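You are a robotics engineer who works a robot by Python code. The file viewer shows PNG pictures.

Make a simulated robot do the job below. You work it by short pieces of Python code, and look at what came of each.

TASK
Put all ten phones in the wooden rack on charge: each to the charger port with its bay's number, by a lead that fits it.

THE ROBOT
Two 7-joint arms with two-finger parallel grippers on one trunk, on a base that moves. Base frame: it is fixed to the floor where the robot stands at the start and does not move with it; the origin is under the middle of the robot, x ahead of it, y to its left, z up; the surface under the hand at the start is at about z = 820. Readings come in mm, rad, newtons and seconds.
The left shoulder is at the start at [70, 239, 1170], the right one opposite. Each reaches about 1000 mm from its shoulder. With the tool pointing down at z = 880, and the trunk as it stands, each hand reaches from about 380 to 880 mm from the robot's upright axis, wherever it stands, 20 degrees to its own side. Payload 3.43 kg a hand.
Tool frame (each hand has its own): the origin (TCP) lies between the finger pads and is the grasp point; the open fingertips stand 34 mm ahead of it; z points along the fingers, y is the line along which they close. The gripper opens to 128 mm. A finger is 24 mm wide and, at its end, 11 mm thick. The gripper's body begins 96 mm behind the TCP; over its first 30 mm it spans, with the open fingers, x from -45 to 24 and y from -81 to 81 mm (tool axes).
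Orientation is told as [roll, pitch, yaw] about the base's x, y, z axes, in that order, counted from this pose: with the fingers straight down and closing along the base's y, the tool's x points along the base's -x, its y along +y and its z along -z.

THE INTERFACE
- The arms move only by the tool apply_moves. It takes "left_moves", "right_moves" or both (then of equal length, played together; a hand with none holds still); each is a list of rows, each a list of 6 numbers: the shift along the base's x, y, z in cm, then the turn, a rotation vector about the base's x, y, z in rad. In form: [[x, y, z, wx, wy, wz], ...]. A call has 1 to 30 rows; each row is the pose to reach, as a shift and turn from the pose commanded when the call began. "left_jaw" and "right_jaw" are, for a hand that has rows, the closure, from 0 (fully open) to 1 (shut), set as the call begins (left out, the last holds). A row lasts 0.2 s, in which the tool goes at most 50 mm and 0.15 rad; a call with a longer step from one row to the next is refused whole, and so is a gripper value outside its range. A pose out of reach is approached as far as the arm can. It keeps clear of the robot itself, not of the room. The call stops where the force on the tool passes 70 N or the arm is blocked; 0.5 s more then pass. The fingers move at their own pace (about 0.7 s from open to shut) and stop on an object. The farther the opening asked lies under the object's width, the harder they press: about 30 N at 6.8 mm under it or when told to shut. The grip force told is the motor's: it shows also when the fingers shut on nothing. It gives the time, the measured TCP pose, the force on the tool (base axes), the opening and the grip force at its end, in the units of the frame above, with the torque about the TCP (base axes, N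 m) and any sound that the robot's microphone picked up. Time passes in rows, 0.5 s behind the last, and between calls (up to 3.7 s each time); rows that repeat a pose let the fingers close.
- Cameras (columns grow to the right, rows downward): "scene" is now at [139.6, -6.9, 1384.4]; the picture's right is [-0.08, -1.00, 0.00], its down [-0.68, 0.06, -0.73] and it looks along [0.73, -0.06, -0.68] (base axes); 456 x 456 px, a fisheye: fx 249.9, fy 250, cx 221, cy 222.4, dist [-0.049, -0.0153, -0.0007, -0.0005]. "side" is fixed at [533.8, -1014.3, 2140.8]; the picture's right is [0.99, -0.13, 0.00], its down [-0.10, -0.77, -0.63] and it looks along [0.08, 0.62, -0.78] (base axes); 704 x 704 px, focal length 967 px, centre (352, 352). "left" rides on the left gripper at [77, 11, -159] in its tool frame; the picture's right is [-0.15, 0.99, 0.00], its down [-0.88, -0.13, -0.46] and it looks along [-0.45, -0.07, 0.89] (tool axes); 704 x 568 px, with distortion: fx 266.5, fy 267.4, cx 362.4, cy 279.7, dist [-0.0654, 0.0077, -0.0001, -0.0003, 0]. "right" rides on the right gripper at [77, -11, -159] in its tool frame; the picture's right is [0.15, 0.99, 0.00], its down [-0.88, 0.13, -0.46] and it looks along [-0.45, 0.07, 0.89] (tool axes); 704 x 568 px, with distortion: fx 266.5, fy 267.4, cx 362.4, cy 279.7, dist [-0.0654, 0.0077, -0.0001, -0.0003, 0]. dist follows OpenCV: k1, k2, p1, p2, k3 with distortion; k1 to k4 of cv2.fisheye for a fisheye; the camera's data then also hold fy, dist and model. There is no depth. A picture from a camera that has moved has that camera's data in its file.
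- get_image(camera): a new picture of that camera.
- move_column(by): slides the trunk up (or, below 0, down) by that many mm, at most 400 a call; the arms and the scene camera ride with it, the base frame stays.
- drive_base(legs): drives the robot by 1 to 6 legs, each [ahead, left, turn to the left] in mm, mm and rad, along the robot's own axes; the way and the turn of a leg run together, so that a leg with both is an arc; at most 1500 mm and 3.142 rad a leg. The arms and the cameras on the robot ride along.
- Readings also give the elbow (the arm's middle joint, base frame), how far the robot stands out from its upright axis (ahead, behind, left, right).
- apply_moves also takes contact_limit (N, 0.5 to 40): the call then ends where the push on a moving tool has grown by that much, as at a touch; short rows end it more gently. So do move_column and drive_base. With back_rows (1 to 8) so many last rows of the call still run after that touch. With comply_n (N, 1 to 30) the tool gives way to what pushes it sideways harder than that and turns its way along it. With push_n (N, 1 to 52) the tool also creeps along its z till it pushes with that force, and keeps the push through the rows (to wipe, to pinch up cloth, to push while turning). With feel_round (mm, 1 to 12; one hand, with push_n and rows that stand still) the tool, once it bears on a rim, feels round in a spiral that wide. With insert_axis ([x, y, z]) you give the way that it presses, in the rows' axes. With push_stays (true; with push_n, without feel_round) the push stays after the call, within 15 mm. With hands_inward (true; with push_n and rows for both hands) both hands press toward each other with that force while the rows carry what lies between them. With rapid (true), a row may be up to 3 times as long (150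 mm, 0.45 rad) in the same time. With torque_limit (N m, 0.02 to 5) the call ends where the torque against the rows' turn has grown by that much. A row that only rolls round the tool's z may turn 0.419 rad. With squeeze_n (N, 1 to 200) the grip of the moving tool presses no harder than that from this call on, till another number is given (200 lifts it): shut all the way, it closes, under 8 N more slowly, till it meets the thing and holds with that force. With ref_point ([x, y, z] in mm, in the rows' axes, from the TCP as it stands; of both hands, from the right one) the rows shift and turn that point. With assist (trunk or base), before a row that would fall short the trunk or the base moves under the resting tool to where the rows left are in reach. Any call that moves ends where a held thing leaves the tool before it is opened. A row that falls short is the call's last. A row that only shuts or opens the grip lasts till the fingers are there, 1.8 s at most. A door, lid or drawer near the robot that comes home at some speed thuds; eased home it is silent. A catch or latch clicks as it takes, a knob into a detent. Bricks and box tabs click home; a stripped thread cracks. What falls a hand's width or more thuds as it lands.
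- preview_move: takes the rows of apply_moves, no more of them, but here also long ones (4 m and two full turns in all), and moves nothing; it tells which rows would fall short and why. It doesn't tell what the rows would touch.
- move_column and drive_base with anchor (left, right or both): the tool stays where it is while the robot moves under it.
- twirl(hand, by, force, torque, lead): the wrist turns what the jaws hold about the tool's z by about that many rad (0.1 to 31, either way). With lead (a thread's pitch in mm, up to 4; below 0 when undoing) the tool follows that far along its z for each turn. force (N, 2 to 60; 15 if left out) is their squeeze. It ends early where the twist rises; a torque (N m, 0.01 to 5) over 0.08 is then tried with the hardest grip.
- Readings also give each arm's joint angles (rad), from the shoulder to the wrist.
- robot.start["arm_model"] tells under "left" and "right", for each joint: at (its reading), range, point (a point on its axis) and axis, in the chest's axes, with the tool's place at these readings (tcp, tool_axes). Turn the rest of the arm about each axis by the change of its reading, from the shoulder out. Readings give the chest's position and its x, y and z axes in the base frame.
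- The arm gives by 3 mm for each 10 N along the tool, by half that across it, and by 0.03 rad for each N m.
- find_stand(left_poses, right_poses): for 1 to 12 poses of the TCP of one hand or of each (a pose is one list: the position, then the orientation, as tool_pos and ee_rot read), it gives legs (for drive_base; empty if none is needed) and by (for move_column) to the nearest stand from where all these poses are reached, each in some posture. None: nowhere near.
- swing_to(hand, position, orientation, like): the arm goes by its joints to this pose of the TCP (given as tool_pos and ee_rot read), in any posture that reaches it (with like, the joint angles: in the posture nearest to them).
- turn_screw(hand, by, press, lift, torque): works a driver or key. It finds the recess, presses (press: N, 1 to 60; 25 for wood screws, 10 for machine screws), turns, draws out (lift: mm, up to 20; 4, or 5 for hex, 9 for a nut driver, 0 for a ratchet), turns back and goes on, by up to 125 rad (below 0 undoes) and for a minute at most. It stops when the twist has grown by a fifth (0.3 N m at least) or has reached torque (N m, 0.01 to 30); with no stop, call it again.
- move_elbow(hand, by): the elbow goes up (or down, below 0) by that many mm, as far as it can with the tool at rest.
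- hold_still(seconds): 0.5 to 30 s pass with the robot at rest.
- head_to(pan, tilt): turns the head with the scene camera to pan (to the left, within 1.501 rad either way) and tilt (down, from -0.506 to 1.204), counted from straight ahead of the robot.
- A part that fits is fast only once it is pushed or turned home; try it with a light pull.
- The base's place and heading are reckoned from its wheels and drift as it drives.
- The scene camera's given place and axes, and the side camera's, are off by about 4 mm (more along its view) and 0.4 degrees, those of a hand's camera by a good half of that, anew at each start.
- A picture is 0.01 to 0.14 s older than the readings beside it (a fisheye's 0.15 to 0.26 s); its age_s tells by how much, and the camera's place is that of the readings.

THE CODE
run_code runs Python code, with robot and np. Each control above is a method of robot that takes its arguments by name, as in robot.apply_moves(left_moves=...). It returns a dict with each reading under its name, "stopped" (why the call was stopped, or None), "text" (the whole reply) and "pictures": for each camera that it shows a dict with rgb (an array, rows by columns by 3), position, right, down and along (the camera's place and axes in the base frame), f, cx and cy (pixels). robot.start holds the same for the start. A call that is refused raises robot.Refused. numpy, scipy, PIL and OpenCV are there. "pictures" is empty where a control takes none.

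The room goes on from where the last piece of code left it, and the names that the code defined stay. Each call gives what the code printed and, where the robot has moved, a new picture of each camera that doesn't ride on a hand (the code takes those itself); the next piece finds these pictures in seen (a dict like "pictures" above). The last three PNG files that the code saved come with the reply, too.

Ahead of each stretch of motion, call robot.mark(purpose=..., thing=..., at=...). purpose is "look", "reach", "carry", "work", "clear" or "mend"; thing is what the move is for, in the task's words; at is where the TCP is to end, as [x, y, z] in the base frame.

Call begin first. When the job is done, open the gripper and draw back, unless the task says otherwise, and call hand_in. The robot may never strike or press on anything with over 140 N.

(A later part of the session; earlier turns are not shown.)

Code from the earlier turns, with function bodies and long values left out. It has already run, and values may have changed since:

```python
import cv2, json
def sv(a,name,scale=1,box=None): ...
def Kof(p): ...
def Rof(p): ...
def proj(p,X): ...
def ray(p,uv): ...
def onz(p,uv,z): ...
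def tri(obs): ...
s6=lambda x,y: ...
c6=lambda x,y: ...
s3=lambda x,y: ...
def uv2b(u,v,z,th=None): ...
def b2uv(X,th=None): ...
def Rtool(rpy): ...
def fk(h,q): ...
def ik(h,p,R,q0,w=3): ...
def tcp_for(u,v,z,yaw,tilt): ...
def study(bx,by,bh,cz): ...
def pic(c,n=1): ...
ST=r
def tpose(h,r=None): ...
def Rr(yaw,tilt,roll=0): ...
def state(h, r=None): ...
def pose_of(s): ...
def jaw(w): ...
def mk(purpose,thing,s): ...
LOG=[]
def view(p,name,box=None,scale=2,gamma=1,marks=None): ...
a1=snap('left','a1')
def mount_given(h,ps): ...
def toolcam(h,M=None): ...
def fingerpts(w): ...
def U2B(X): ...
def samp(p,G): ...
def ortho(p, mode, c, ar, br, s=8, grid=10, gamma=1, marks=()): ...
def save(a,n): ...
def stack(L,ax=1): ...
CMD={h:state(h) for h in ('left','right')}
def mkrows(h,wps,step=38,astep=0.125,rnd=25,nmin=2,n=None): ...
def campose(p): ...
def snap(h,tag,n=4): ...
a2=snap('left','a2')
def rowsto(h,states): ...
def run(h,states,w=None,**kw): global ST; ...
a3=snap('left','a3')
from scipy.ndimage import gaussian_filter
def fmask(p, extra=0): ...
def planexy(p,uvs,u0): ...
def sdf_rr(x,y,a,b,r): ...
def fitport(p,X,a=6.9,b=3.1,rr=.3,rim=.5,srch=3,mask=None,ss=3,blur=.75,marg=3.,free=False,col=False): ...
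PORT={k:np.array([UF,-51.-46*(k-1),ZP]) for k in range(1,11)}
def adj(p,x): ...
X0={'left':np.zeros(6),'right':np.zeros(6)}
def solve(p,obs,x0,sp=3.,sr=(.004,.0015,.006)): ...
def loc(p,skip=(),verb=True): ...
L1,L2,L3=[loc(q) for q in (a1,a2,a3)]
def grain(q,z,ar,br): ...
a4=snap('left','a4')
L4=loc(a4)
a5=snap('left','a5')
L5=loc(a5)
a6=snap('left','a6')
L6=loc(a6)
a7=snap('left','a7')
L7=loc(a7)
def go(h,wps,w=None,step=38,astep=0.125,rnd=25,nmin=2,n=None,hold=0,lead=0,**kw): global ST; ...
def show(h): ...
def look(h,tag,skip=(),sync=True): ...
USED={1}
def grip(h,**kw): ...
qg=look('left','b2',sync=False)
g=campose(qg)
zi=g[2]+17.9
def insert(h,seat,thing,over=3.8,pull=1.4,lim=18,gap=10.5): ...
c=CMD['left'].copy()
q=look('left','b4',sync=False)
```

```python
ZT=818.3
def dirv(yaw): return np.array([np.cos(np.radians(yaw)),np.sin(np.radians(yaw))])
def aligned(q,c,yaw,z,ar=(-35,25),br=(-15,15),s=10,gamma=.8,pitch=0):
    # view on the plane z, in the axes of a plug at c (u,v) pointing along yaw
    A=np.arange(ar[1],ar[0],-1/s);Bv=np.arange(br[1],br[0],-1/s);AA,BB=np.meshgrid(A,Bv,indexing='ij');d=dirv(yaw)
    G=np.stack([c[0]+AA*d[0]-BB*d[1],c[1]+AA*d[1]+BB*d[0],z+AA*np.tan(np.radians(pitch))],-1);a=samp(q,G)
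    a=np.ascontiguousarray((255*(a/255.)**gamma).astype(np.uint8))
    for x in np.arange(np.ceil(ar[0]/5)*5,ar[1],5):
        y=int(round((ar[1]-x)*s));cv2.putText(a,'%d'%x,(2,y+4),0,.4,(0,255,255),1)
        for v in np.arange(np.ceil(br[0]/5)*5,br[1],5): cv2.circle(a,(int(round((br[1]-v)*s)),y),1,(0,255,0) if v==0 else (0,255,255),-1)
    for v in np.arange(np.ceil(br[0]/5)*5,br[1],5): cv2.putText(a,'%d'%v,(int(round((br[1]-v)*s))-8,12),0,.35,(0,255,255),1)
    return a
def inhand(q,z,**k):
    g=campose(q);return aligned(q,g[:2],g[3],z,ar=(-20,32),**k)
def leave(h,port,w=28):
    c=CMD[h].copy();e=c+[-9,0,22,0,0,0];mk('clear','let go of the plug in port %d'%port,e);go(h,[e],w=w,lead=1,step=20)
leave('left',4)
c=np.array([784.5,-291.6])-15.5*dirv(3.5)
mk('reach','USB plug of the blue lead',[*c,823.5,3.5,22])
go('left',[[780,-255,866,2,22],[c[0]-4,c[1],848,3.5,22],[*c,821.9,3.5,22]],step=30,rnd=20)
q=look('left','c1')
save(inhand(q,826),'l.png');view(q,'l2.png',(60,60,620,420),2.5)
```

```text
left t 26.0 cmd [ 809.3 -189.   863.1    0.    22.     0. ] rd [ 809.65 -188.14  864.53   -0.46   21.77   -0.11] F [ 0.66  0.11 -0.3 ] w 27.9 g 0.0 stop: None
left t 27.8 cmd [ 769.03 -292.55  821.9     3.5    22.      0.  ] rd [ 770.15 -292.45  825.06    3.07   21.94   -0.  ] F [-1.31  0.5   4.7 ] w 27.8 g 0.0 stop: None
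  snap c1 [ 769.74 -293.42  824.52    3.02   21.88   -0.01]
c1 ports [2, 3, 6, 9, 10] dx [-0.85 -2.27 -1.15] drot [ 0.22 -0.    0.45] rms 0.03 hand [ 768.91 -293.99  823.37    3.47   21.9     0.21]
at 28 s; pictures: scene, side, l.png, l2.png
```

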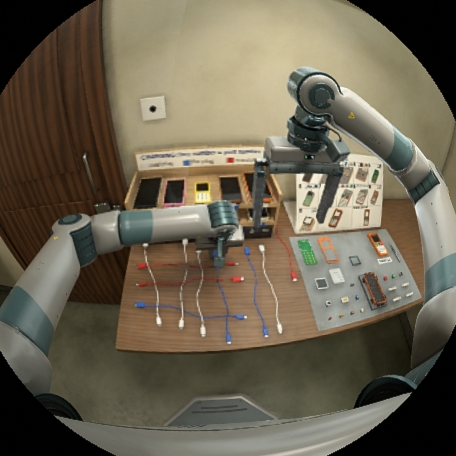

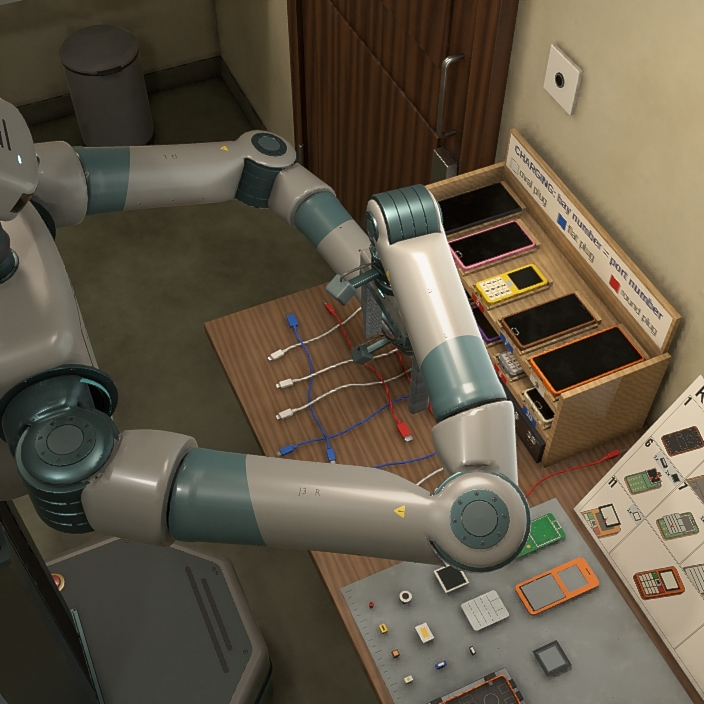

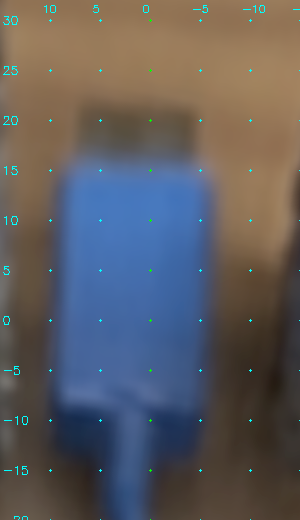

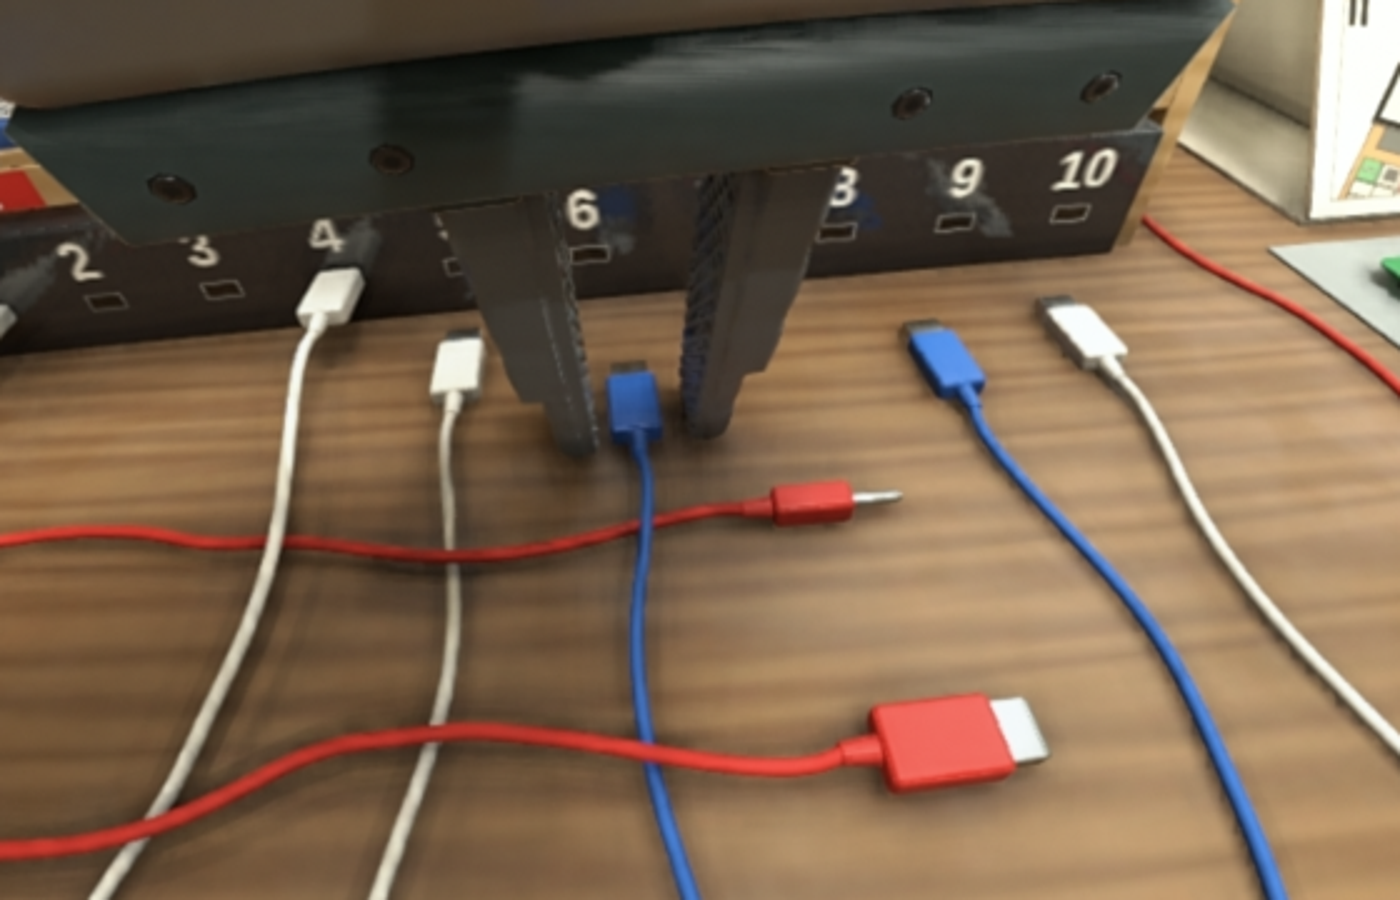

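```python
GR={}
def setgrip(h,g,ahead,z,pitch=0,side=0):
    # plug front-face centre and axis in the tool frame, from the hand state g at the grasp
    d=dirv(g[3]);X=U2B([g[0]+ahead*d[0]-side*d[1],g[1]+ahead*d[1]+side*d[0],z]);p,R=pose_of(g)
    GR[h]=dict(x=R.T@(X-p),tilt=g[4]-pitch)
def seatpose(h,X,tilt=None):
    s=np.array([X[0],X[1],X[2],0,GR[h]['tilt'] if tilt is None else tilt,0.]);p,R=pose_of(s)
    s[:3]+=np.array(X)-b2uv(p+R@GR[h]['x']);return s
def tipnow(h,g,L=9):
    p,R=pose_of(g);f=b2uv(p+R@GR[h]['x']);a=np.radians(g[4]-GR[h]['tilt']);return f+L*np.r_[dirv(g[3])*np.cos(a),np.sin(a)]
def front(q,z,rng=(10,21),hw=3):
    g=campose(q);d=dirv(g[3]);A=np.arange(rng[0],rng[1],.1);Bv=np.arange(-hw,hw+.1,.5);AA,BB=np.meshgrid(A,Bv,indexing='ij')
    a=samp(q,np.stack([g[0]+AA*d[0]-BB*d[1],g[1]+AA*d[1]+BB*d[0],AA*0+z],-1)).astype(float).mean(1)
    gr=np.linalg.norm(np.gradient(gaussian_filter(a,(4,0)),axis=0),axis=1);return A[np.argmax(gr)]
CMD['left'][2]=821.9
run('left',[CMD['left']+[0,0,1.2,0,0,0]],w=0)
qg=look('left','c2');g=campose(qg);ah=front(qg,826);setgrip('left',g,ah,822.2);s=seatpose('left',PORT[7]);print(ah,s)
pre=s+[-14,0,.6,0,0,0]
mk('carry','USB plug of the blue lead to port 7',pre)
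go('left',[[g[0]+10,g[1]-8,pre[2]-2,2,s[4]],pre+[-10,2,0,0,0,0],pre],step=20,rnd=12)
q=look('left','c3');print('tip',tipnow('left',campose(q)),PORT[7])
save(stack([inhand(qg,826),inhand(q,826+campose(q)[2]-g[2])]),'l.png')
```

```text
left t 28.4 cmd [ 768.91 -293.99  823.1     3.47   21.9     0.21] rd [ 770.05 -292.55  825.04    3.07   21.83   -0.  ] F [0.25 1.18 3.4 ] w 14.9 g 29.7 stop: None
  snap c2 [ 769.69 -293.46  824.59    3.02   21.83   -0.01]
c2 ports [2, 3, 9, 10] dx [-0.83 -2.25 -1.18] drot [ 0.21 -0.    0.45] rms 0.02 hand [ 768.88 -294.05  823.4     3.47   21.84    0.19]
15.899999999999979 [ 819.1  -327.    841.2     0.     21.84    0.  ]
left t 30.4 cmd [ 805.1  -327.    841.8     0.     21.84    0.  ] rd [ 807.51 -323.23  842.4    -0.68   22.12   -0.64] F [-0.01 -0.73 -0.2 ] w 14.9 g 29.8 stop: None
  snap c3 [ 805.31 -325.16  842.77   -0.66   22.1    -0.58]
c3 ports [2, 3, 5, 9, 10] dx [ 1.08 -1.97 -1.51] drot [ 0.06 -0.    0.51] rms 0.05 hand [ 806.51 -325.7   841.26   -0.16   22.1    -0.52]
tip [ 831.42 -325.78  840.17] [ 835. -327.  840.]
at 30 s; pictures: scene, side, l.png
```

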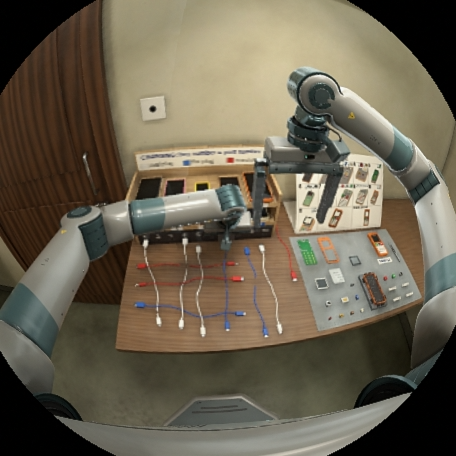

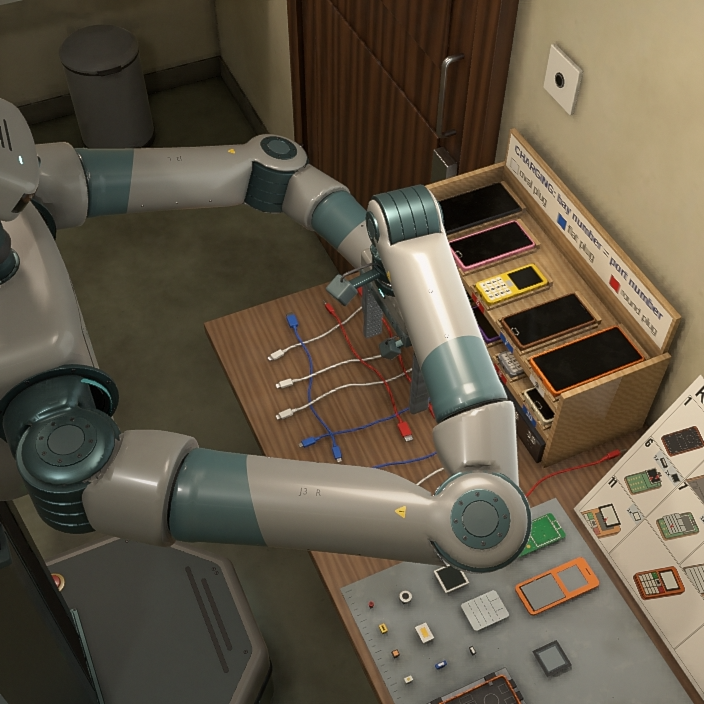

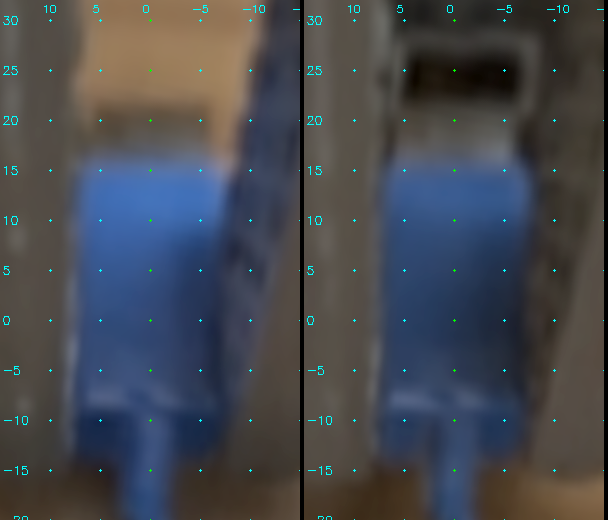

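```python
def insert(h,seat,thing,over=3.8,pull=1.2,lim=18):
    s=np.array(np.r_[seat,0][:6],float);d=np.array([1.,0,0,0,0,0])
    mk('work',thing,s)
    x0=CMD[h][0]-s[0]+.8
    xs=list(np.linspace(x0,0,max(2,int(np.ceil(-x0/2.6))+1)))+[over*.55,over,over*.25,-pull,-pull]
    return run(h,[s+d*x for x in xs],contact_limit=lim)
insert('left',s,'press the USB plug into port 7 and pull lightly')
USED.add(7)
q=look('left','c4',sync=False)
save(stack([ortho(q,'top',843.7,(780,845),(-343,-311),10,5,.8),ortho(q,'top',826,(745,825),(-260,-205),8,5,1),ortho(q,'top',826,(745,825),(-465,-375),8,5,1)]),'l.png')
```

```text
left t 32.8 cmd [ 817.9  -327.    841.2     0.     21.84    0.  ] rd [ 816.56 -324.92  842.31   -0.22   21.26   -0.21] F [-2.66 -1.91 -3.  ] w 14.9 g 29.9 stop: None
  snap c4 [ 815.35 -326.44  842.58   -0.22   21.29   -0.11]
c4 ports [2, 3, 5, 6, 9, 10] dx [-0.   -1.86 -0.93] drot [ 0.12 -0.    0.48] rms 0.03 hand [ 815.45 -326.81  841.64    0.26   21.29    0.01]
at 33 s; pictures: scene, side, l.png
```

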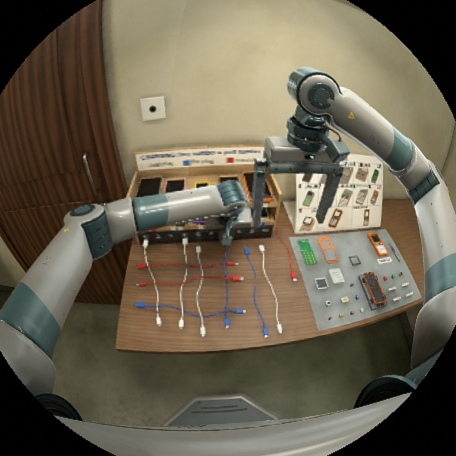

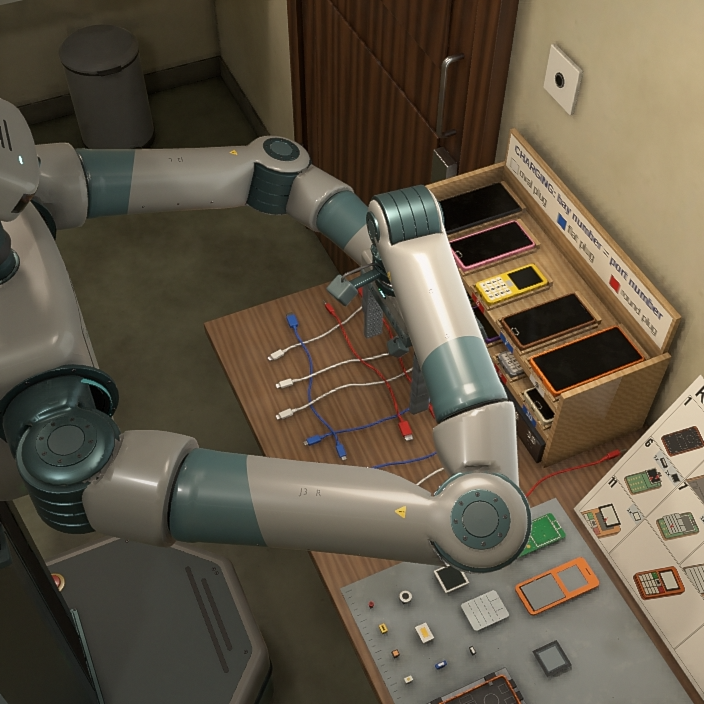

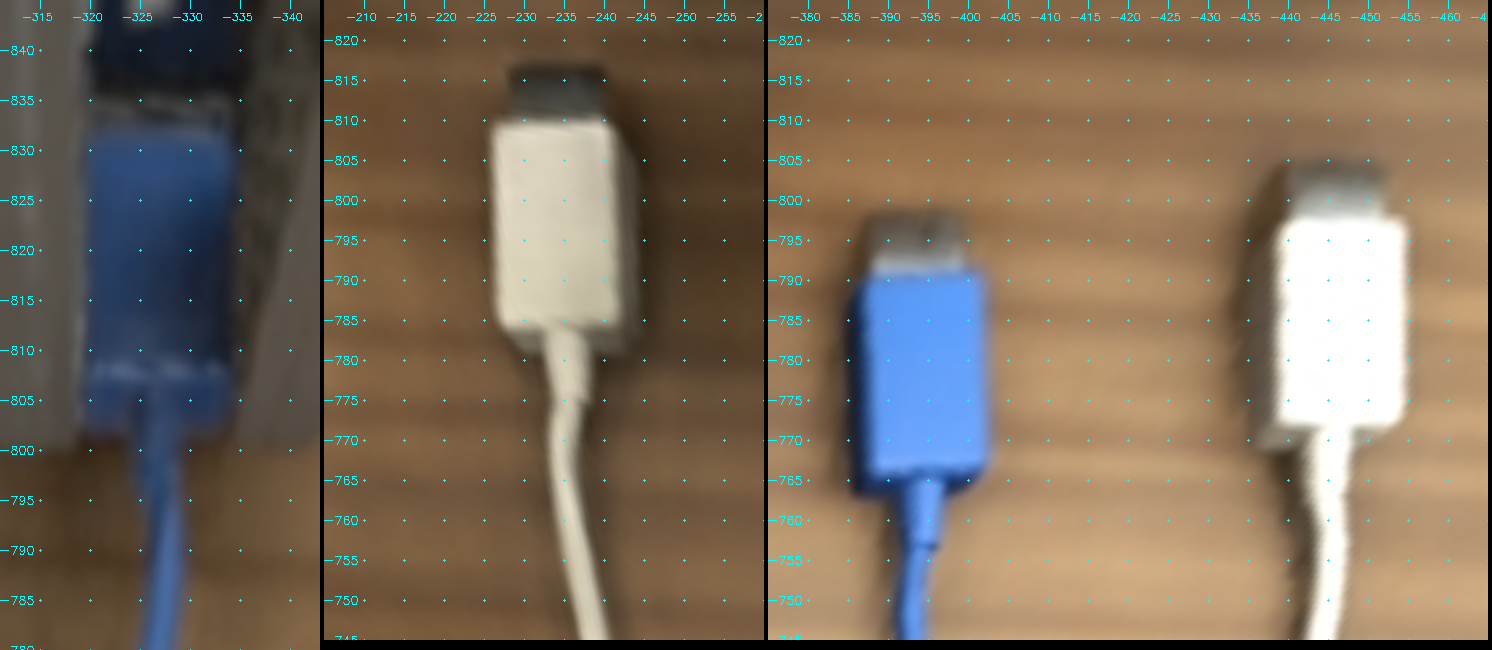

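```python
mk('work','press the USB plug home in port 7',s)
s2=s+[0,-.7,-.9,0,0,0]
run('left',[s2+[x,0,0,0,0,0] for x in (0,2,3.5,5,6)],contact_limit=20)
q=look('left','c5',sync=False)
save(ortho(q,'top',843.7,(780,845),(-343,-311),10,5,.8),'l.png')
```

```text
left t 34.1 cmd [ 825.1  -327.7   840.3     0.     21.84    0.  ] rd [ 819.71 -324.65  843.13   -0.13   20.86    0.  ] F [-10.32   0.08   0.6 ] w 14.9 g 29.8 stop: None
    ['heard: snap']
  snap c5 [ 818.66 -325.99  842.72   -0.18   20.9    -0.04]
c5 ports [2, 3, 5, 6, 9, 10] dx [ 0.41 -2.66 -1.22] drot [ 0.16 -0.    0.43] rms 0.03 hand [ 819.15 -327.2   841.48    0.25   20.9     0.12]
at 34 s; pictures: scene, side, l.png
```

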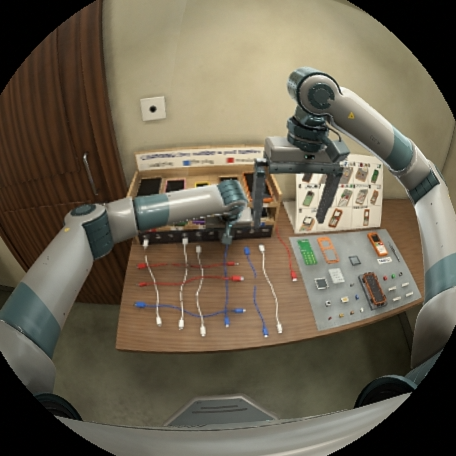

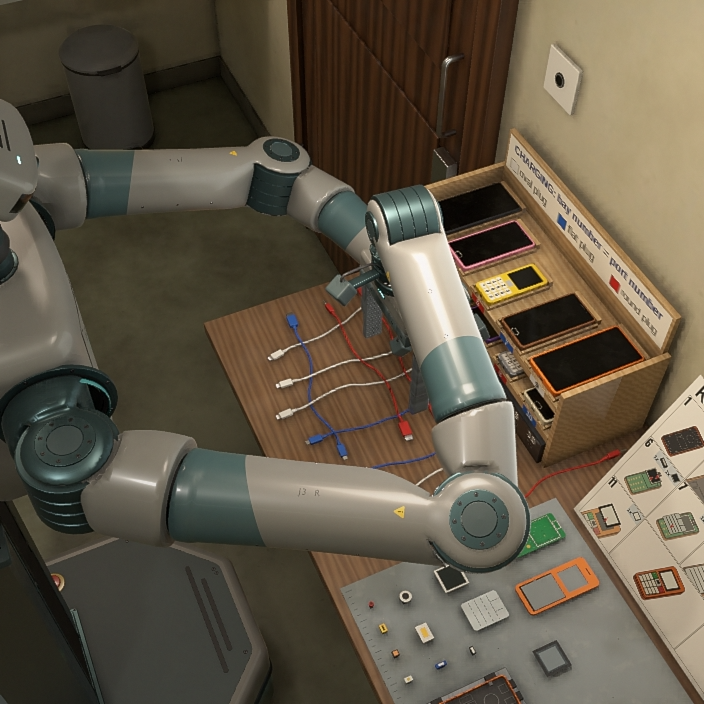

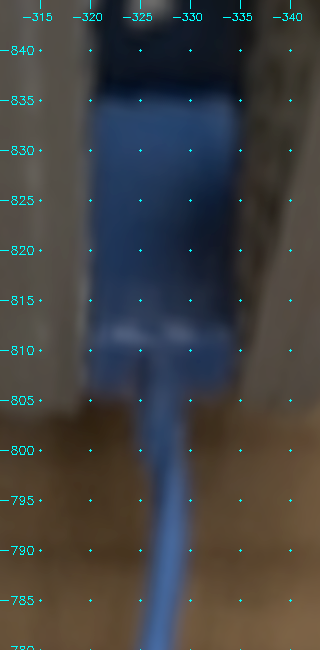

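```python
def pull(h,thing,N=3.,k=2.2):
    F=b2uv(ST[h+'_wrist_force']);c=CMD[h].copy();e=c+[(F[0]-N)/k,0,0,0,0,0]
    mk('work','light pull on '+thing,e);run(h,[c*.3+e*.7,e,e]);return b2uv(ST[h+'_wrist_force'])[0]
def push(h,seat,thing,over=5.8,lim=20):
    s=np.array(np.r_[seat,0][:6],float);d=np.array([1.,0,0,0,0,0]);mk('work',thing,s)
    x0=CMD[h][0]-s[0]+.8
    xs=list(np.linspace(x0,0,max(2,int(np.ceil(-x0/2.8))+1)))+[over*.4,over*.75,over]
    run(h,[s+d*x for x in xs],contact_limit=lim);return 'snap' in ST['text']
f=pull('left','the plug in port 7')
assert f>1.2
CMD['left']=np.array([817.8,-327.2,841.2,0.2,21.84,0])
leave('left',7)
c=np.array([809.7,-233.5])-15.5*dirv(1)
mk('reach','USB plug of the third white lead',[*c,823.5,1,22])
go('left',[[795,-265,866,0,22],[c[0]-4,c[1],848,1,22],[*c,823.2,1,22]],step=30,rnd=20)
q=look('left','d1')
save(inhand(q,826),'l.png');view(q,'l2.png',(60,60,620,420),2.5)
```

```text
left t 34.8 cmd [ 819.05 -327.7   840.3     0.     21.84    0.  ] rd [ 819.68 -324.63  842.81   -0.1    21.72   -0.05] F [ 2.28 -1.1  -0.8 ] w 14.9 g 30.0 stop: None
left t 36.2 cmd [ 808.8  -327.2   863.2     0.2    21.84    0.  ] rd [ 809.54 -326.06  863.01   -0.1    21.72   -0.05] F [-0.14  0.57  0.2 ] w 28.2 g 0.1 stop: None
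left t 37.8 cmd [ 794.2  -233.77  823.2     1.     22.      0.  ] rd [ 795.27 -230.18  824.45    0.28   21.89    0.32] F [ 0.16 -0.15  1.3 ] w 28.1 g 0.0 stop: None
  snap d1 [ 794.79 -231.21  824.35    0.3    21.92    0.34]
d1 ports [2, 3, 5, 8, 10] dx [-0.95 -2.63 -0.39] drot [ 0.13 -0.    0.45] rms 0.05 hand [ 793.91 -232.4   823.94    0.75   21.92    0.47]
at 38 s; pictures: scene, side, l.png, l2.png
```

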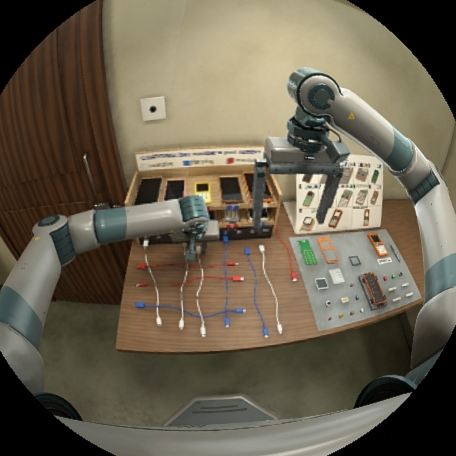

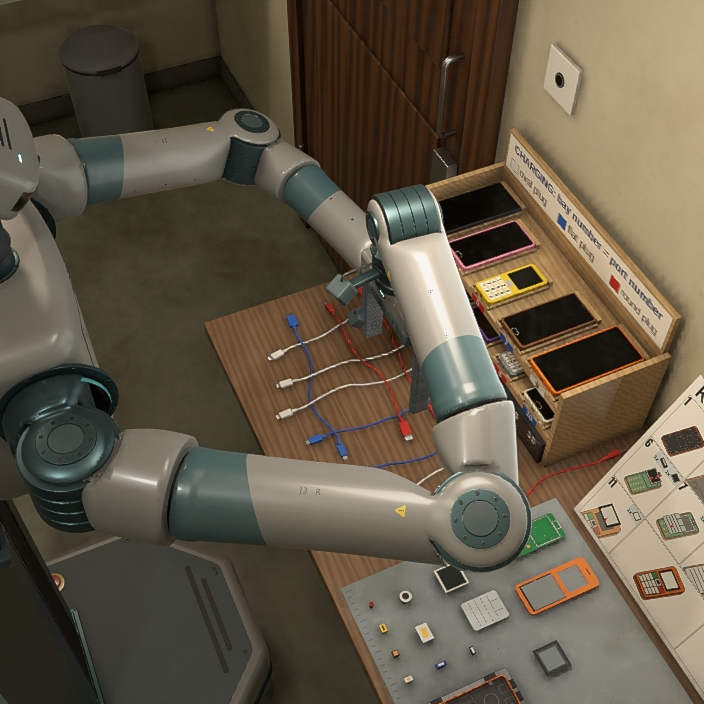

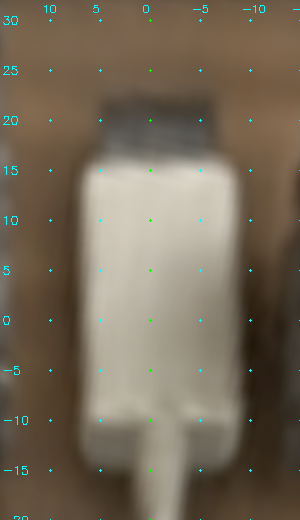

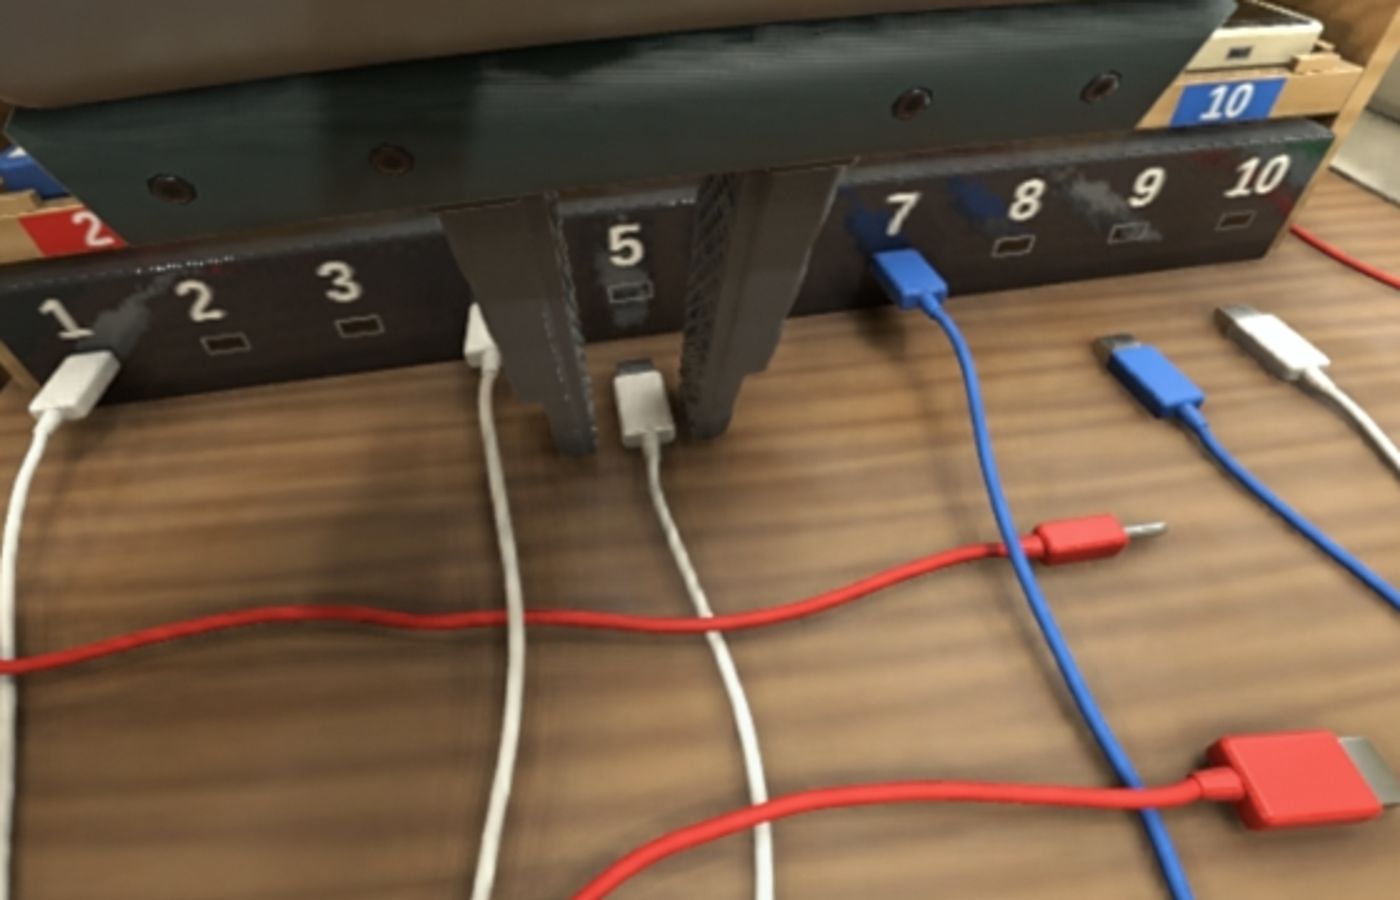

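```python
def usb_take(h,tag):
    grip(h);assert 13.5<ST[h+'_grip_width']<16
    qg=look(h,tag+'g');g=campose(qg);ah=front(qg,826);setgrip(h,g,ah,822.2);print('ahead',ah);assert 13<ah<19
    return qg,g
def usb_put(h,port,tag,qg,g,name):
    q=look(h,tag+'p');gq=campose(q);s=seatpose(h,PORT[port]);t=tipnow(h,gq);print('tip',t,'err',t-PORT[port])
    zt=826+tipnow(h,gq,0)[2]-822.2;a2_=front(q,zt);print('ahead now',a2_)
    ims=[inhand(qg,826),inhand(q,zt)];save(stack(ims),'l.png')
    assert np.abs(t-PORT[port])[1:].max()<3 and t[0]<833 and abs(a2_-front(qg,826))<1.2
    ok=push(h,s+[0,0,-.3,0,0,0],'press the %s into port %d'%(name,port));assert ok
    USED.add(port);f=pull(h,'the plug in port %d'%port)
    q=look(h,tag+'i',sync=False);v=PORT[port][1];save(stack(ims+[ortho(q,'top',843.7,(790,842),(v-16,v+16),10,5,.8)]),'l.png')
    assert f>1.
    CMD[h]=campose(q)-[f/2.2,0,0,0,0,0];return q
qg,g=usb_take('left','d');s=seatpose('left',PORT[6]);pre=s+[-14.5,0,.5,0,0,0]
mk('carry','USB plug of the third white lead to port 6',pre)
go('left',[[g[0]+2,g[1]-8,pre[2]-1,0,s[4]],pre+[-6,3,0,0,0,0],pre],step=20,rnd=12)
q=usb_put('left',6,'d',qg,g,'white USB plug')
view(q,'l2.png',(0,60,704,420),2)
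```

```text
left t 38.4 cmd [ 793.91 -232.4   823.94    0.75   21.92    0.47] rd [ 794.95 -231.96  824.75    0.28   21.89    0.32] F [-0.04 -0.82 -0.1 ] w 14.7 g 29.8 stop: None
  snap dg [ 793.78 -231.55  825.4     0.16   21.94    0.35]
dg ports [2, 3, 8, 10] dx [-0.55 -3.15 -1.87] drot [0.2  0.   0.58] rms 0.02 hand [ 793.31 -232.74  823.5     0.74   21.94    0.54]
ahead 15.69999999999998
left t 39.9 cmd [ 804.8  -280.99  841.8     0.     21.94    0.  ] rd [ 807.54 -279.94  843.28   -0.15   22.     -0.32] F [-0.2   0.37 -0.5 ] w 14.7 g 29.8 stop: None
  snap dp [ 806.44 -281.14  842.23   -0.18   21.9    -0.37]
dp ports [2, 3, 8, 9, 10] dx [-1.31 -2.36 -0.68] drot [ 0.19 -0.    0.5 ] rms 0.04 hand [ 805.23 -281.76  841.52    0.33   21.9    -0.18]
tip [ 829.93 -281.63  840.2 ] err [-5.07 -0.63  0.2 ]
ahead now 15.79999999999998
left t 42.1 cmd [ 825.1  -280.99  841.      0.     21.94    0.  ] rd [ 820.85 -280.98  842.38   -0.72   21.09   -0.32] F [-13.54   0.11   3.8 ] w 14.7 g 29.8 stop: None
    ['heard: snap']
left t 43.4 cmd [ 817.58 -280.99  841.      0.     21.94    0.  ] rd [ 820.88 -280.86  842.08   -0.69   22.     -0.37] F [ 2.86 -1.59 -0.2 ] w 14.7 g 29.5 stop: None
  snap di [ 818.71 -280.14  842.7    -0.75   22.13   -0.37]
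di ports [2, 3, 5, 8, 9, 10] dx [-0.23 -2.17 -1.71] drot [ 0.09 -0.    0.44] rms 0.05 hand [ 818.58 -280.97  840.97   -0.31   22.13   -0.27]
at 43 s; pictures: scene, side, l.png, l2.png
```

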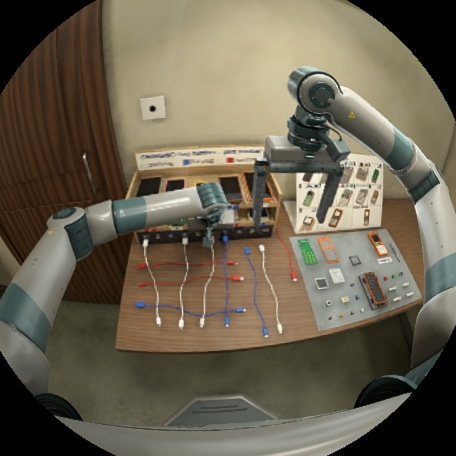

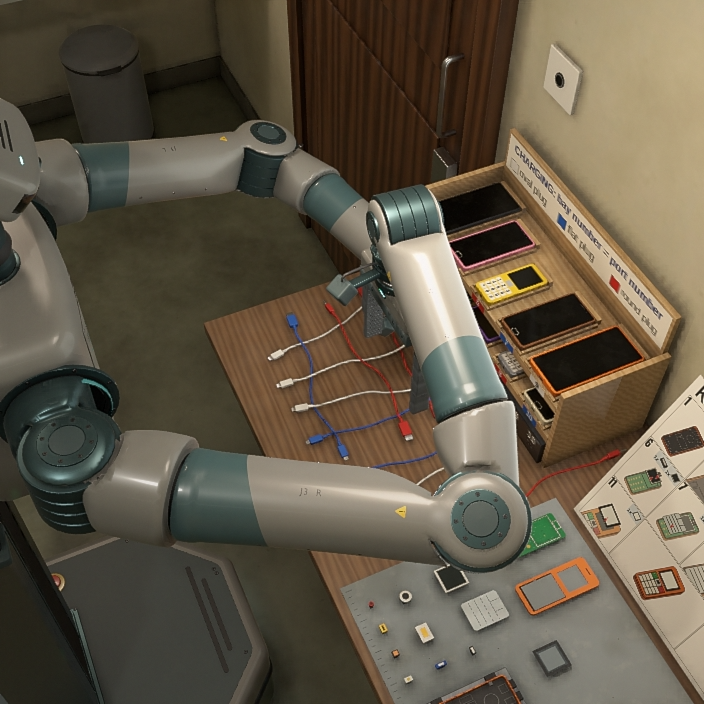

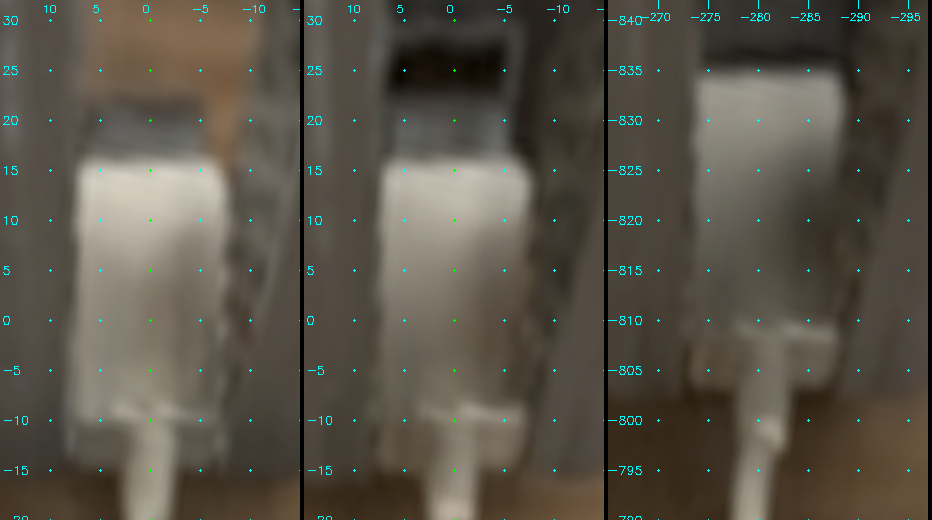

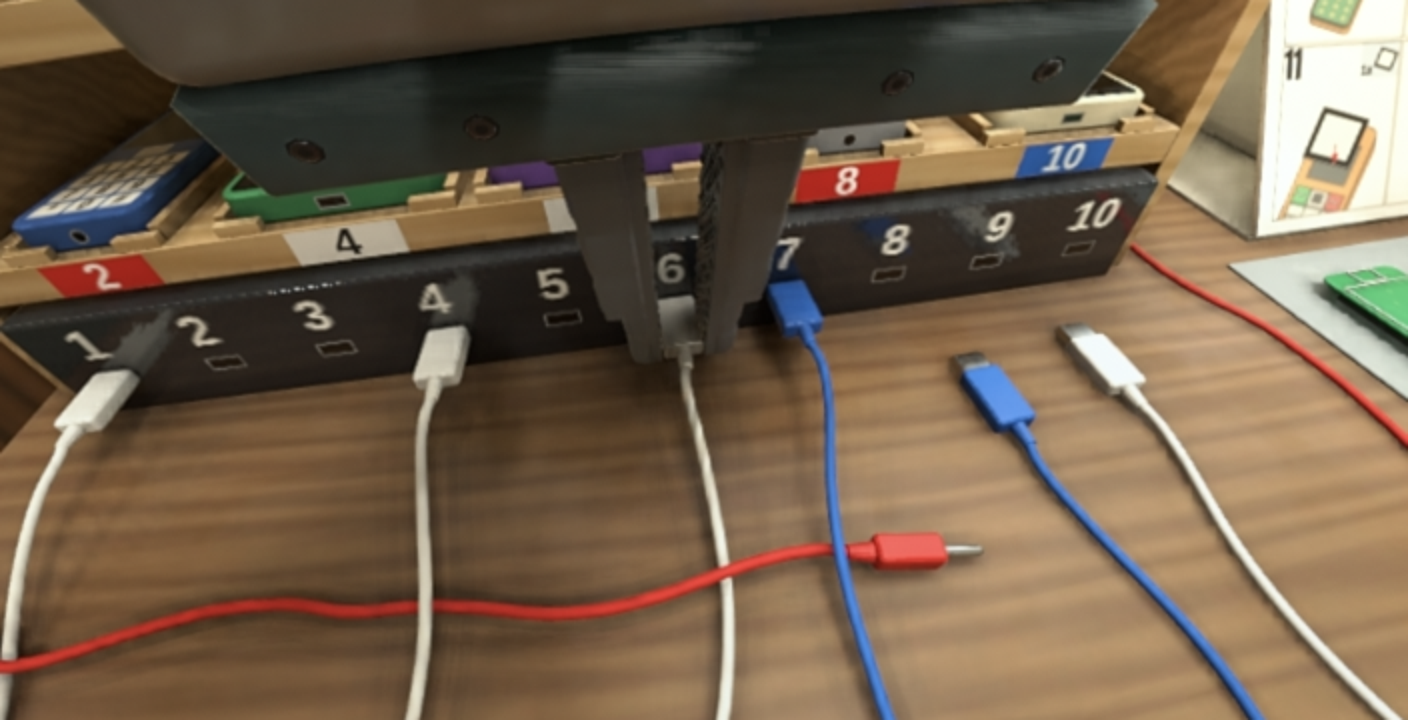

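```python
for p_,q_ in zip((a1,a2,a3,a4,a5,a6,a7),(L1,L2,L3,L4,L5,L6,L7)): p_['L']=q_
LL={p['tag']:p['L'] for p in LOG}
print(list(LL))
save(stack([ortho(LL[t],'front',843,(875,925) if t!='a1' else (875,1000),(-500,-15),3,10,.8) for t in ('a1','a7','b4','c5','di')],0),'l.png')
```

```text
['a1', 'a2', 'a3', 'a4', 'a5', 'a6', 'a7', 'b1', 'b2', 'b3', 'b4', 'c1', 'c2', 'c3', 'c4', 'c5', 'd1', 'dg', 'dp', 'di']
at 43 s; pictures: l.png
```

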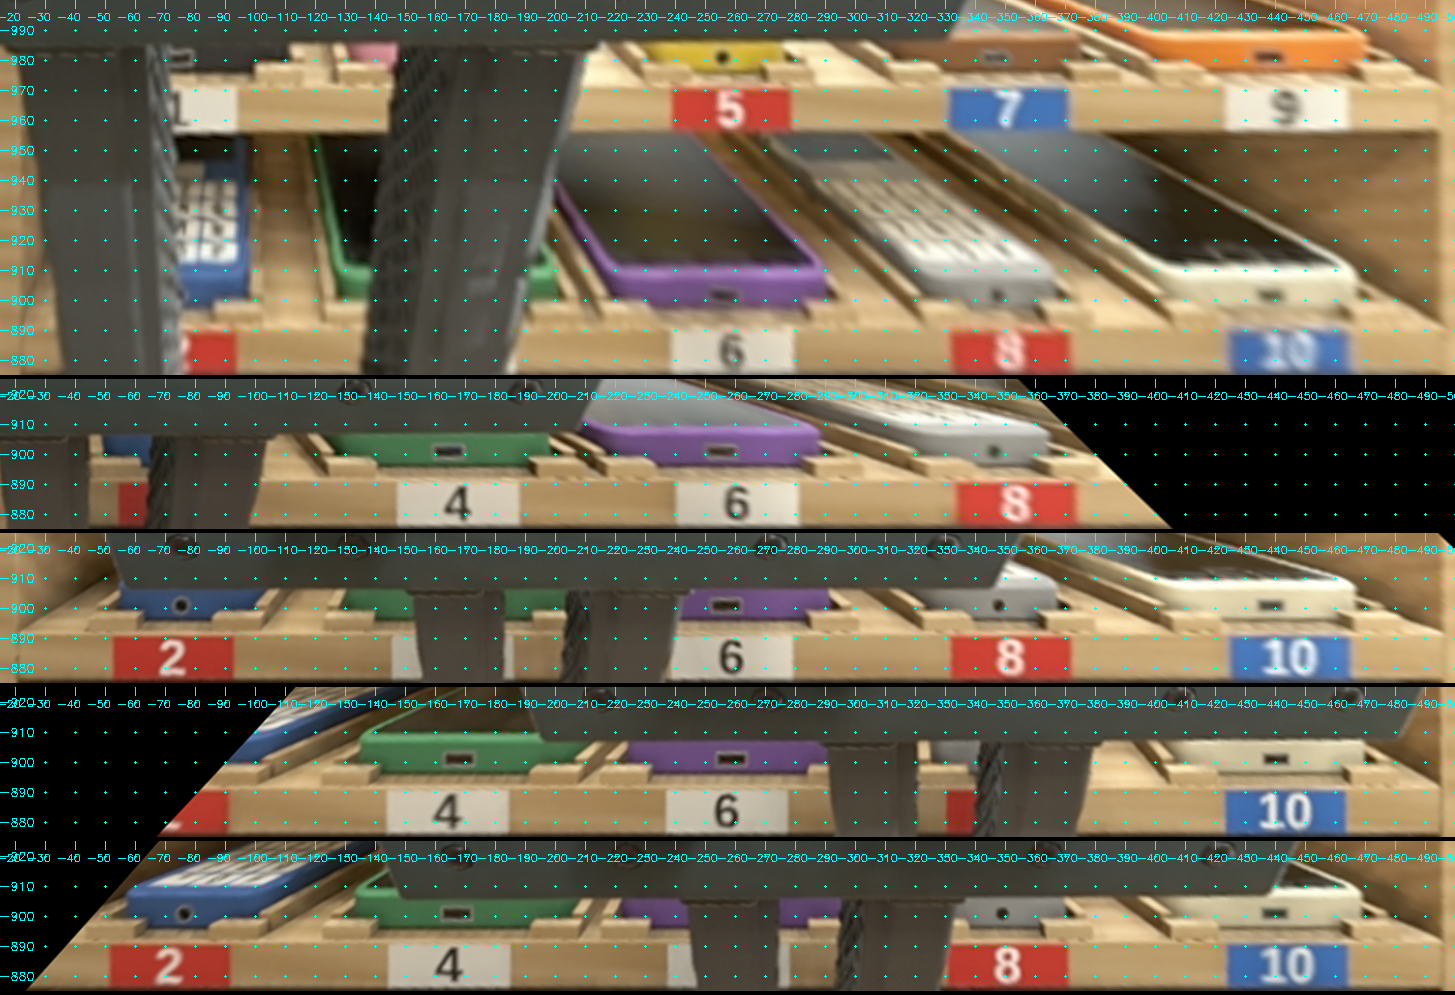

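```python
def fmask(p,extra=0):
    h=p['hand'];tc=toolcam(h);w=p['w']/2;m=np.zeros((568,704),np.uint8)
    for s in(-1,1):
        for (z0,z1,t0,t1) in[(34,5,11,11),(8,-40,19,23),(-40,-96,23,23)]:
            pts=[[x,s*(w+t),z] for x in(-13,13) for z,tt in((z0,t0),(z1,t1)) for t in(-.3,tt)]
            cv2.fillConvexPoly(m,cv2.convexHull(proj(tc,pts).round().astype(np.int32)),1)
    poly={'left':[(0,568),(30,530),(122,428),(125,410),(160,365),(350,352),(580,316),(610,325),(620,375),(703,440),(703,568)],
          'right':[(0,568),(0,455),(88,378),(82,358),(128,316),(350,345),(575,362),(594,385),(612,425),(703,560)]}[h]
    cv2.fillPoly(m,[np.array(poly,np.int32)],1)
    if extra: m=cv2.dilate(m,np.ones((2*extra+1,)*2,np.uint8))
    return m>0
def patch(p,X,a,b,s=4,m=None):
    Z=np.arange(b,-b-1e-6,-1/s);V=np.arange(a,-a-1e-6,-1/s);ZZ,VV=np.meshgrid(Z,V,indexing='ij')
    G=np.stack([ZZ*0+X[0],X[1]+VV,X[2]+ZZ],-1);Bw=U2B(G).reshape(-1,3)
    c=(Bw-p['position'])@Rof(p).T
    if c[:,2].min()<20 or np.hypot(c[:,0],c[:,1]).max()/c[:,2].min()>2.3: return None
    uv=proj(p,Bw).reshape(G.shape[:2]+(2,)).astype(np.float32)
    if uv.min()<1 or uv[...,0].max()>702 or uv[...,1].max()>566: return None
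    if m is not None and m[uv[...,1].astype(int),uv[...,0].astype(int)].any(): return None
    return cv2.remap(p['rgb'].astype(np.float32).mean(2),uv[...,0],uv[...,1],cv2.INTER_CUBIC)
def match(p,lm,m,srch=3):
    if patch(p,lm['X'],lm['a']+.5,lm['b']+.5,2,m) is None: return None
    I=patch(p,lm['X'],lm['a']+srch,lm['b']+srch)
    if I is None: return None
    hp=lambda A:gaussian_filter(A,1.5)
    r=cv2.matchTemplate(hp(I),hp(lm['T']),cv2.TM_CCOEFF_NORMED);i,j=np.unravel_index(r.argmax(),r.shape)
    if i in(0,r.shape[0]-1) or j in(0,r.shape[1]-1): return None
    di=.5*(r[i-1,j]-r[i+1,j])/(r[i-1,j]-2*r[i,j]+r[i+1,j]);dj=.5*(r[i,j-1]-r[i,j+1])/(r[i,j-1]-2*r[i,j]+r[i,j+1])
    Y=lm['X']+[0,srch-(j+dj)/4,srch-(i+di)/4]
    return dict(uv=proj(p,U2B(Y))[0],ncc=r[i,j],Y=Y)
LM={}
def addlm(name,X,a,b,tags=None,fixu=False):
    X=np.array(X,float);c=[]
    for t,q in LL.items():
        if tags and t not in tags: continue
        if 'm' not in q: q['m']=fmask(q,1)
        if patch(q,X,a+1,b+1,2,q['m']) is not None:
            d=X-b2uv(q['position']);c.append((np.linalg.norm(d)**2/d[0],t))
    if not c: print(name,'unseen');return
    c.sort();ref=LL[c[0][1]]
    for it in range(2):
        lm=dict(X=X,a=a,b=b,T=patch(ref,X,a,b));ob=[]
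        for _,t in c:
            f=match(LL[t],lm,LL[t]['m'])
            if f and f['ncc']>.85: ob.append((LL[t],f['uv']))
        if fixu or len(ob)<2: break
        Y,res=tri(ob);Y=b2uv(Y);X=np.array([Y[0],X[1],X[2]])
    LM[name]=lm
    res=np.array([proj(q,U2B(lm['X']))[0]-uv for q,uv in ob]);print(name,lm['X'],c[0][1],len(ob),'rms',np.sqrt((res**2).mean()).round(2))
for k in range(1,11): addlm('d%d'%k,[835,PORT[k][1],857.5],8 if k<10 else 13,9.5,fixu=True)
COL={k:-74.-92*((k-1)//2) for k in range(1,11)}
for k in (2,4,6,8,10): addlm('L%d'%k,[841.2,COL[k],884],8 if k<10 else 11,6.5)
SOCK={}
SHP={'w':dict(a=4.9,b=2.1,rr=.5),'b':dict(a=4.4,b=1.9,rr=.5),'r':dict(a=2.6,b=2.6,rr=2.6)}
KIND={1:'w',2:'r',3:'b',4:'w',5:'r',6:'w',7:'b',8:'r',9:'w',10:'b'}
def fitsock(q,k,X,srch=2,free=False):
    m=q['m'] if 'm' in q else fmask(q,1)
    if patch(q,X,4,2.5,2,m) is None: return None
    return fitport(q,X,**SHP[KIND[k]],mask=m,srch=srch,marg=1.6,col=True,free=free)
for k in (2,4,6,8,10):
    X=np.array([845.3,COL[k],900.]);ob=[]
    for t,q in LL.items():
        f=fitsock(q,k,X)
        if f and f['e']<.3 and f['fr']>.9: ob.append((q,f['uv']))
    Y,res=tri(ob);SOCK[k]=b2uv(Y);print(k,SOCK[k],len(ob),np.std(res).round(2),fitsock(ob[-1][0],k,SOCK[k],free=True)['size'])
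```

```text
d1 [835.  -51.  857.5] b2 10 rms 0.08
d2 [835.  -97.  857.5] a3 14 rms 0.15
d3 [ 835.  -143.   857.5] d1 10 rms 0.17
d4 [ 835.  -189.   857.5] b1 10 rms 0.27
d5 [ 835.  -235.   857.5] d1 11 rms 0.2
d6 [ 835.  -281.   857.5] b2 10 rms 0.1
d7 [ 835.  -327.   857.5] dg 12 rms 0.2
d8 [ 835.  -373.   857.5] dp 15 rms 0.21
d9 [ 835.  -419.   857.5] c3 16 rms 0.27
d10 [ 835.  -465.   857.5] c3 13 rms 0.1
L2 [841.08 -74.   884.  ] b4 4 rms 0.07
L4 [ 841.01 -166.    884.  ] di 8 rms 0.09
L6 [ 841.05 -258.    884.  ] c5 8 rms 0.1
L8 [ 840.86 -350.    884.  ] b3 9 rms 0.15
L10 [ 841. -442.  884.] c4 12 rms 0.07
2 [845.03 -74.07 899.87] 4 0.06 [2.47 2.43]
4 [ 845.14 -165.86  899.83] 4 0.08 [5.16 2.09]
6 [ 845.11 -257.8   899.81] 5 0.2 [5.08 2.01]
8 [ 844.8  -349.44  900.03] 7 0.12 [1.74 2.05]
10 [ 844.99 -441.7   899.89] 9 0.09 [4.49 1.85]
at 43 s; pictures: none, as the robot has not moved
```

```python
PLUGGED=set()
def loc(p,skip=(),verb=True):
    m=fmask(p,1);x=X0[p['hand']].copy();q=adj(p,x)
    for it in range(2):
        obs=[];ks=[]
        for k,X in PORT.items():
            if k in skip or patch(q,X,4,2,1,m) is None: continue
            f=fitport(q,X,mask=m,srch=4 if it==0 else 1)
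            if f and f['e']<.35 and f['fr']>.7: obs.append((X,f['uv'],1/(.05+.5*f['e'])));ks.append('p%d'%k)
        for n,lm in LM.items():
            f=match(q,lm,m,srch=5 if it==0 else 2)
            if f and f['ncc']>.85: obs.append((lm['X'],f['uv'],1/((.07 if n[0]=='L' else .12)+1.5*(1-f['ncc']))));ks.append(n)
        if len(obs)<2: print(p['tag'],'too few landmarks; hand',campose(q));q['m']=m;return q
        x,res,cov=solve(p,obs,X0[p['hand']],sp=1.5,sr=(.002,.0015,.002));q=adj(p,x)
    p['obs']=obs;p['x']=x;q['obs']=obs;q['m']=m
    if verb: print(p['tag'],' '.join(ks),'dx',x[:3],'drot',np.degrees(x[3:]),'rms',res.std().round(2),'hand',campose(q))
    return q
print(np.mean([p['x'] for p in LOG],0),np.std([p['x'] for p in LOG],0))
X0['left']=np.mean([p['x'] for p in LOG],0);X0['right']=X0['left']*[1,0,1,1,1,1]
for t in ('c5','di'): loc([p for p in LOG if p['tag']==t][0],skip=USED)
qr=look('right','r0',sync=False)
save(ortho(qr,'top',823,(440,840),(-560,20),2.4,20),'l.png')
```

```text
[-0.84 -2.26 -1.    0.   -0.    0.01] [0.83 0.41 0.48 0.   0.   0.  ]
c5 p2 p3 p5 p9 p10 d2 d3 d4 d5 d9 d10 L4 L6 L10 dx [ 0.19 -2.67 -1.38] drot [ 0.15 -0.07  0.43] rms 0.14 hand [ 819.12 -327.2   841.48    0.25   20.97    0.12]
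di p2 p3 p5 p8 p9 p10 d1 d2 d3 d4 d8 d9 d10 L2 L4 L10 dx [-0.17 -2.18 -1.61] drot [0.09 0.03 0.44] rms 0.11 hand [ 818.56 -280.97  840.99   -0.3    22.1    -0.27]
  snap r0 [ 595.66 -430.4  1125.14   -0.29   -0.04    0.14]
r0 p5 p8 dx [ 4.41  0.13 -6.23] drot [-0.03 -0.01  0.52] rms 1.35 hand [ 599.99 -429.68 1118.92    0.23   -0.03    0.11]
at 43 s; pictures: l.png
```

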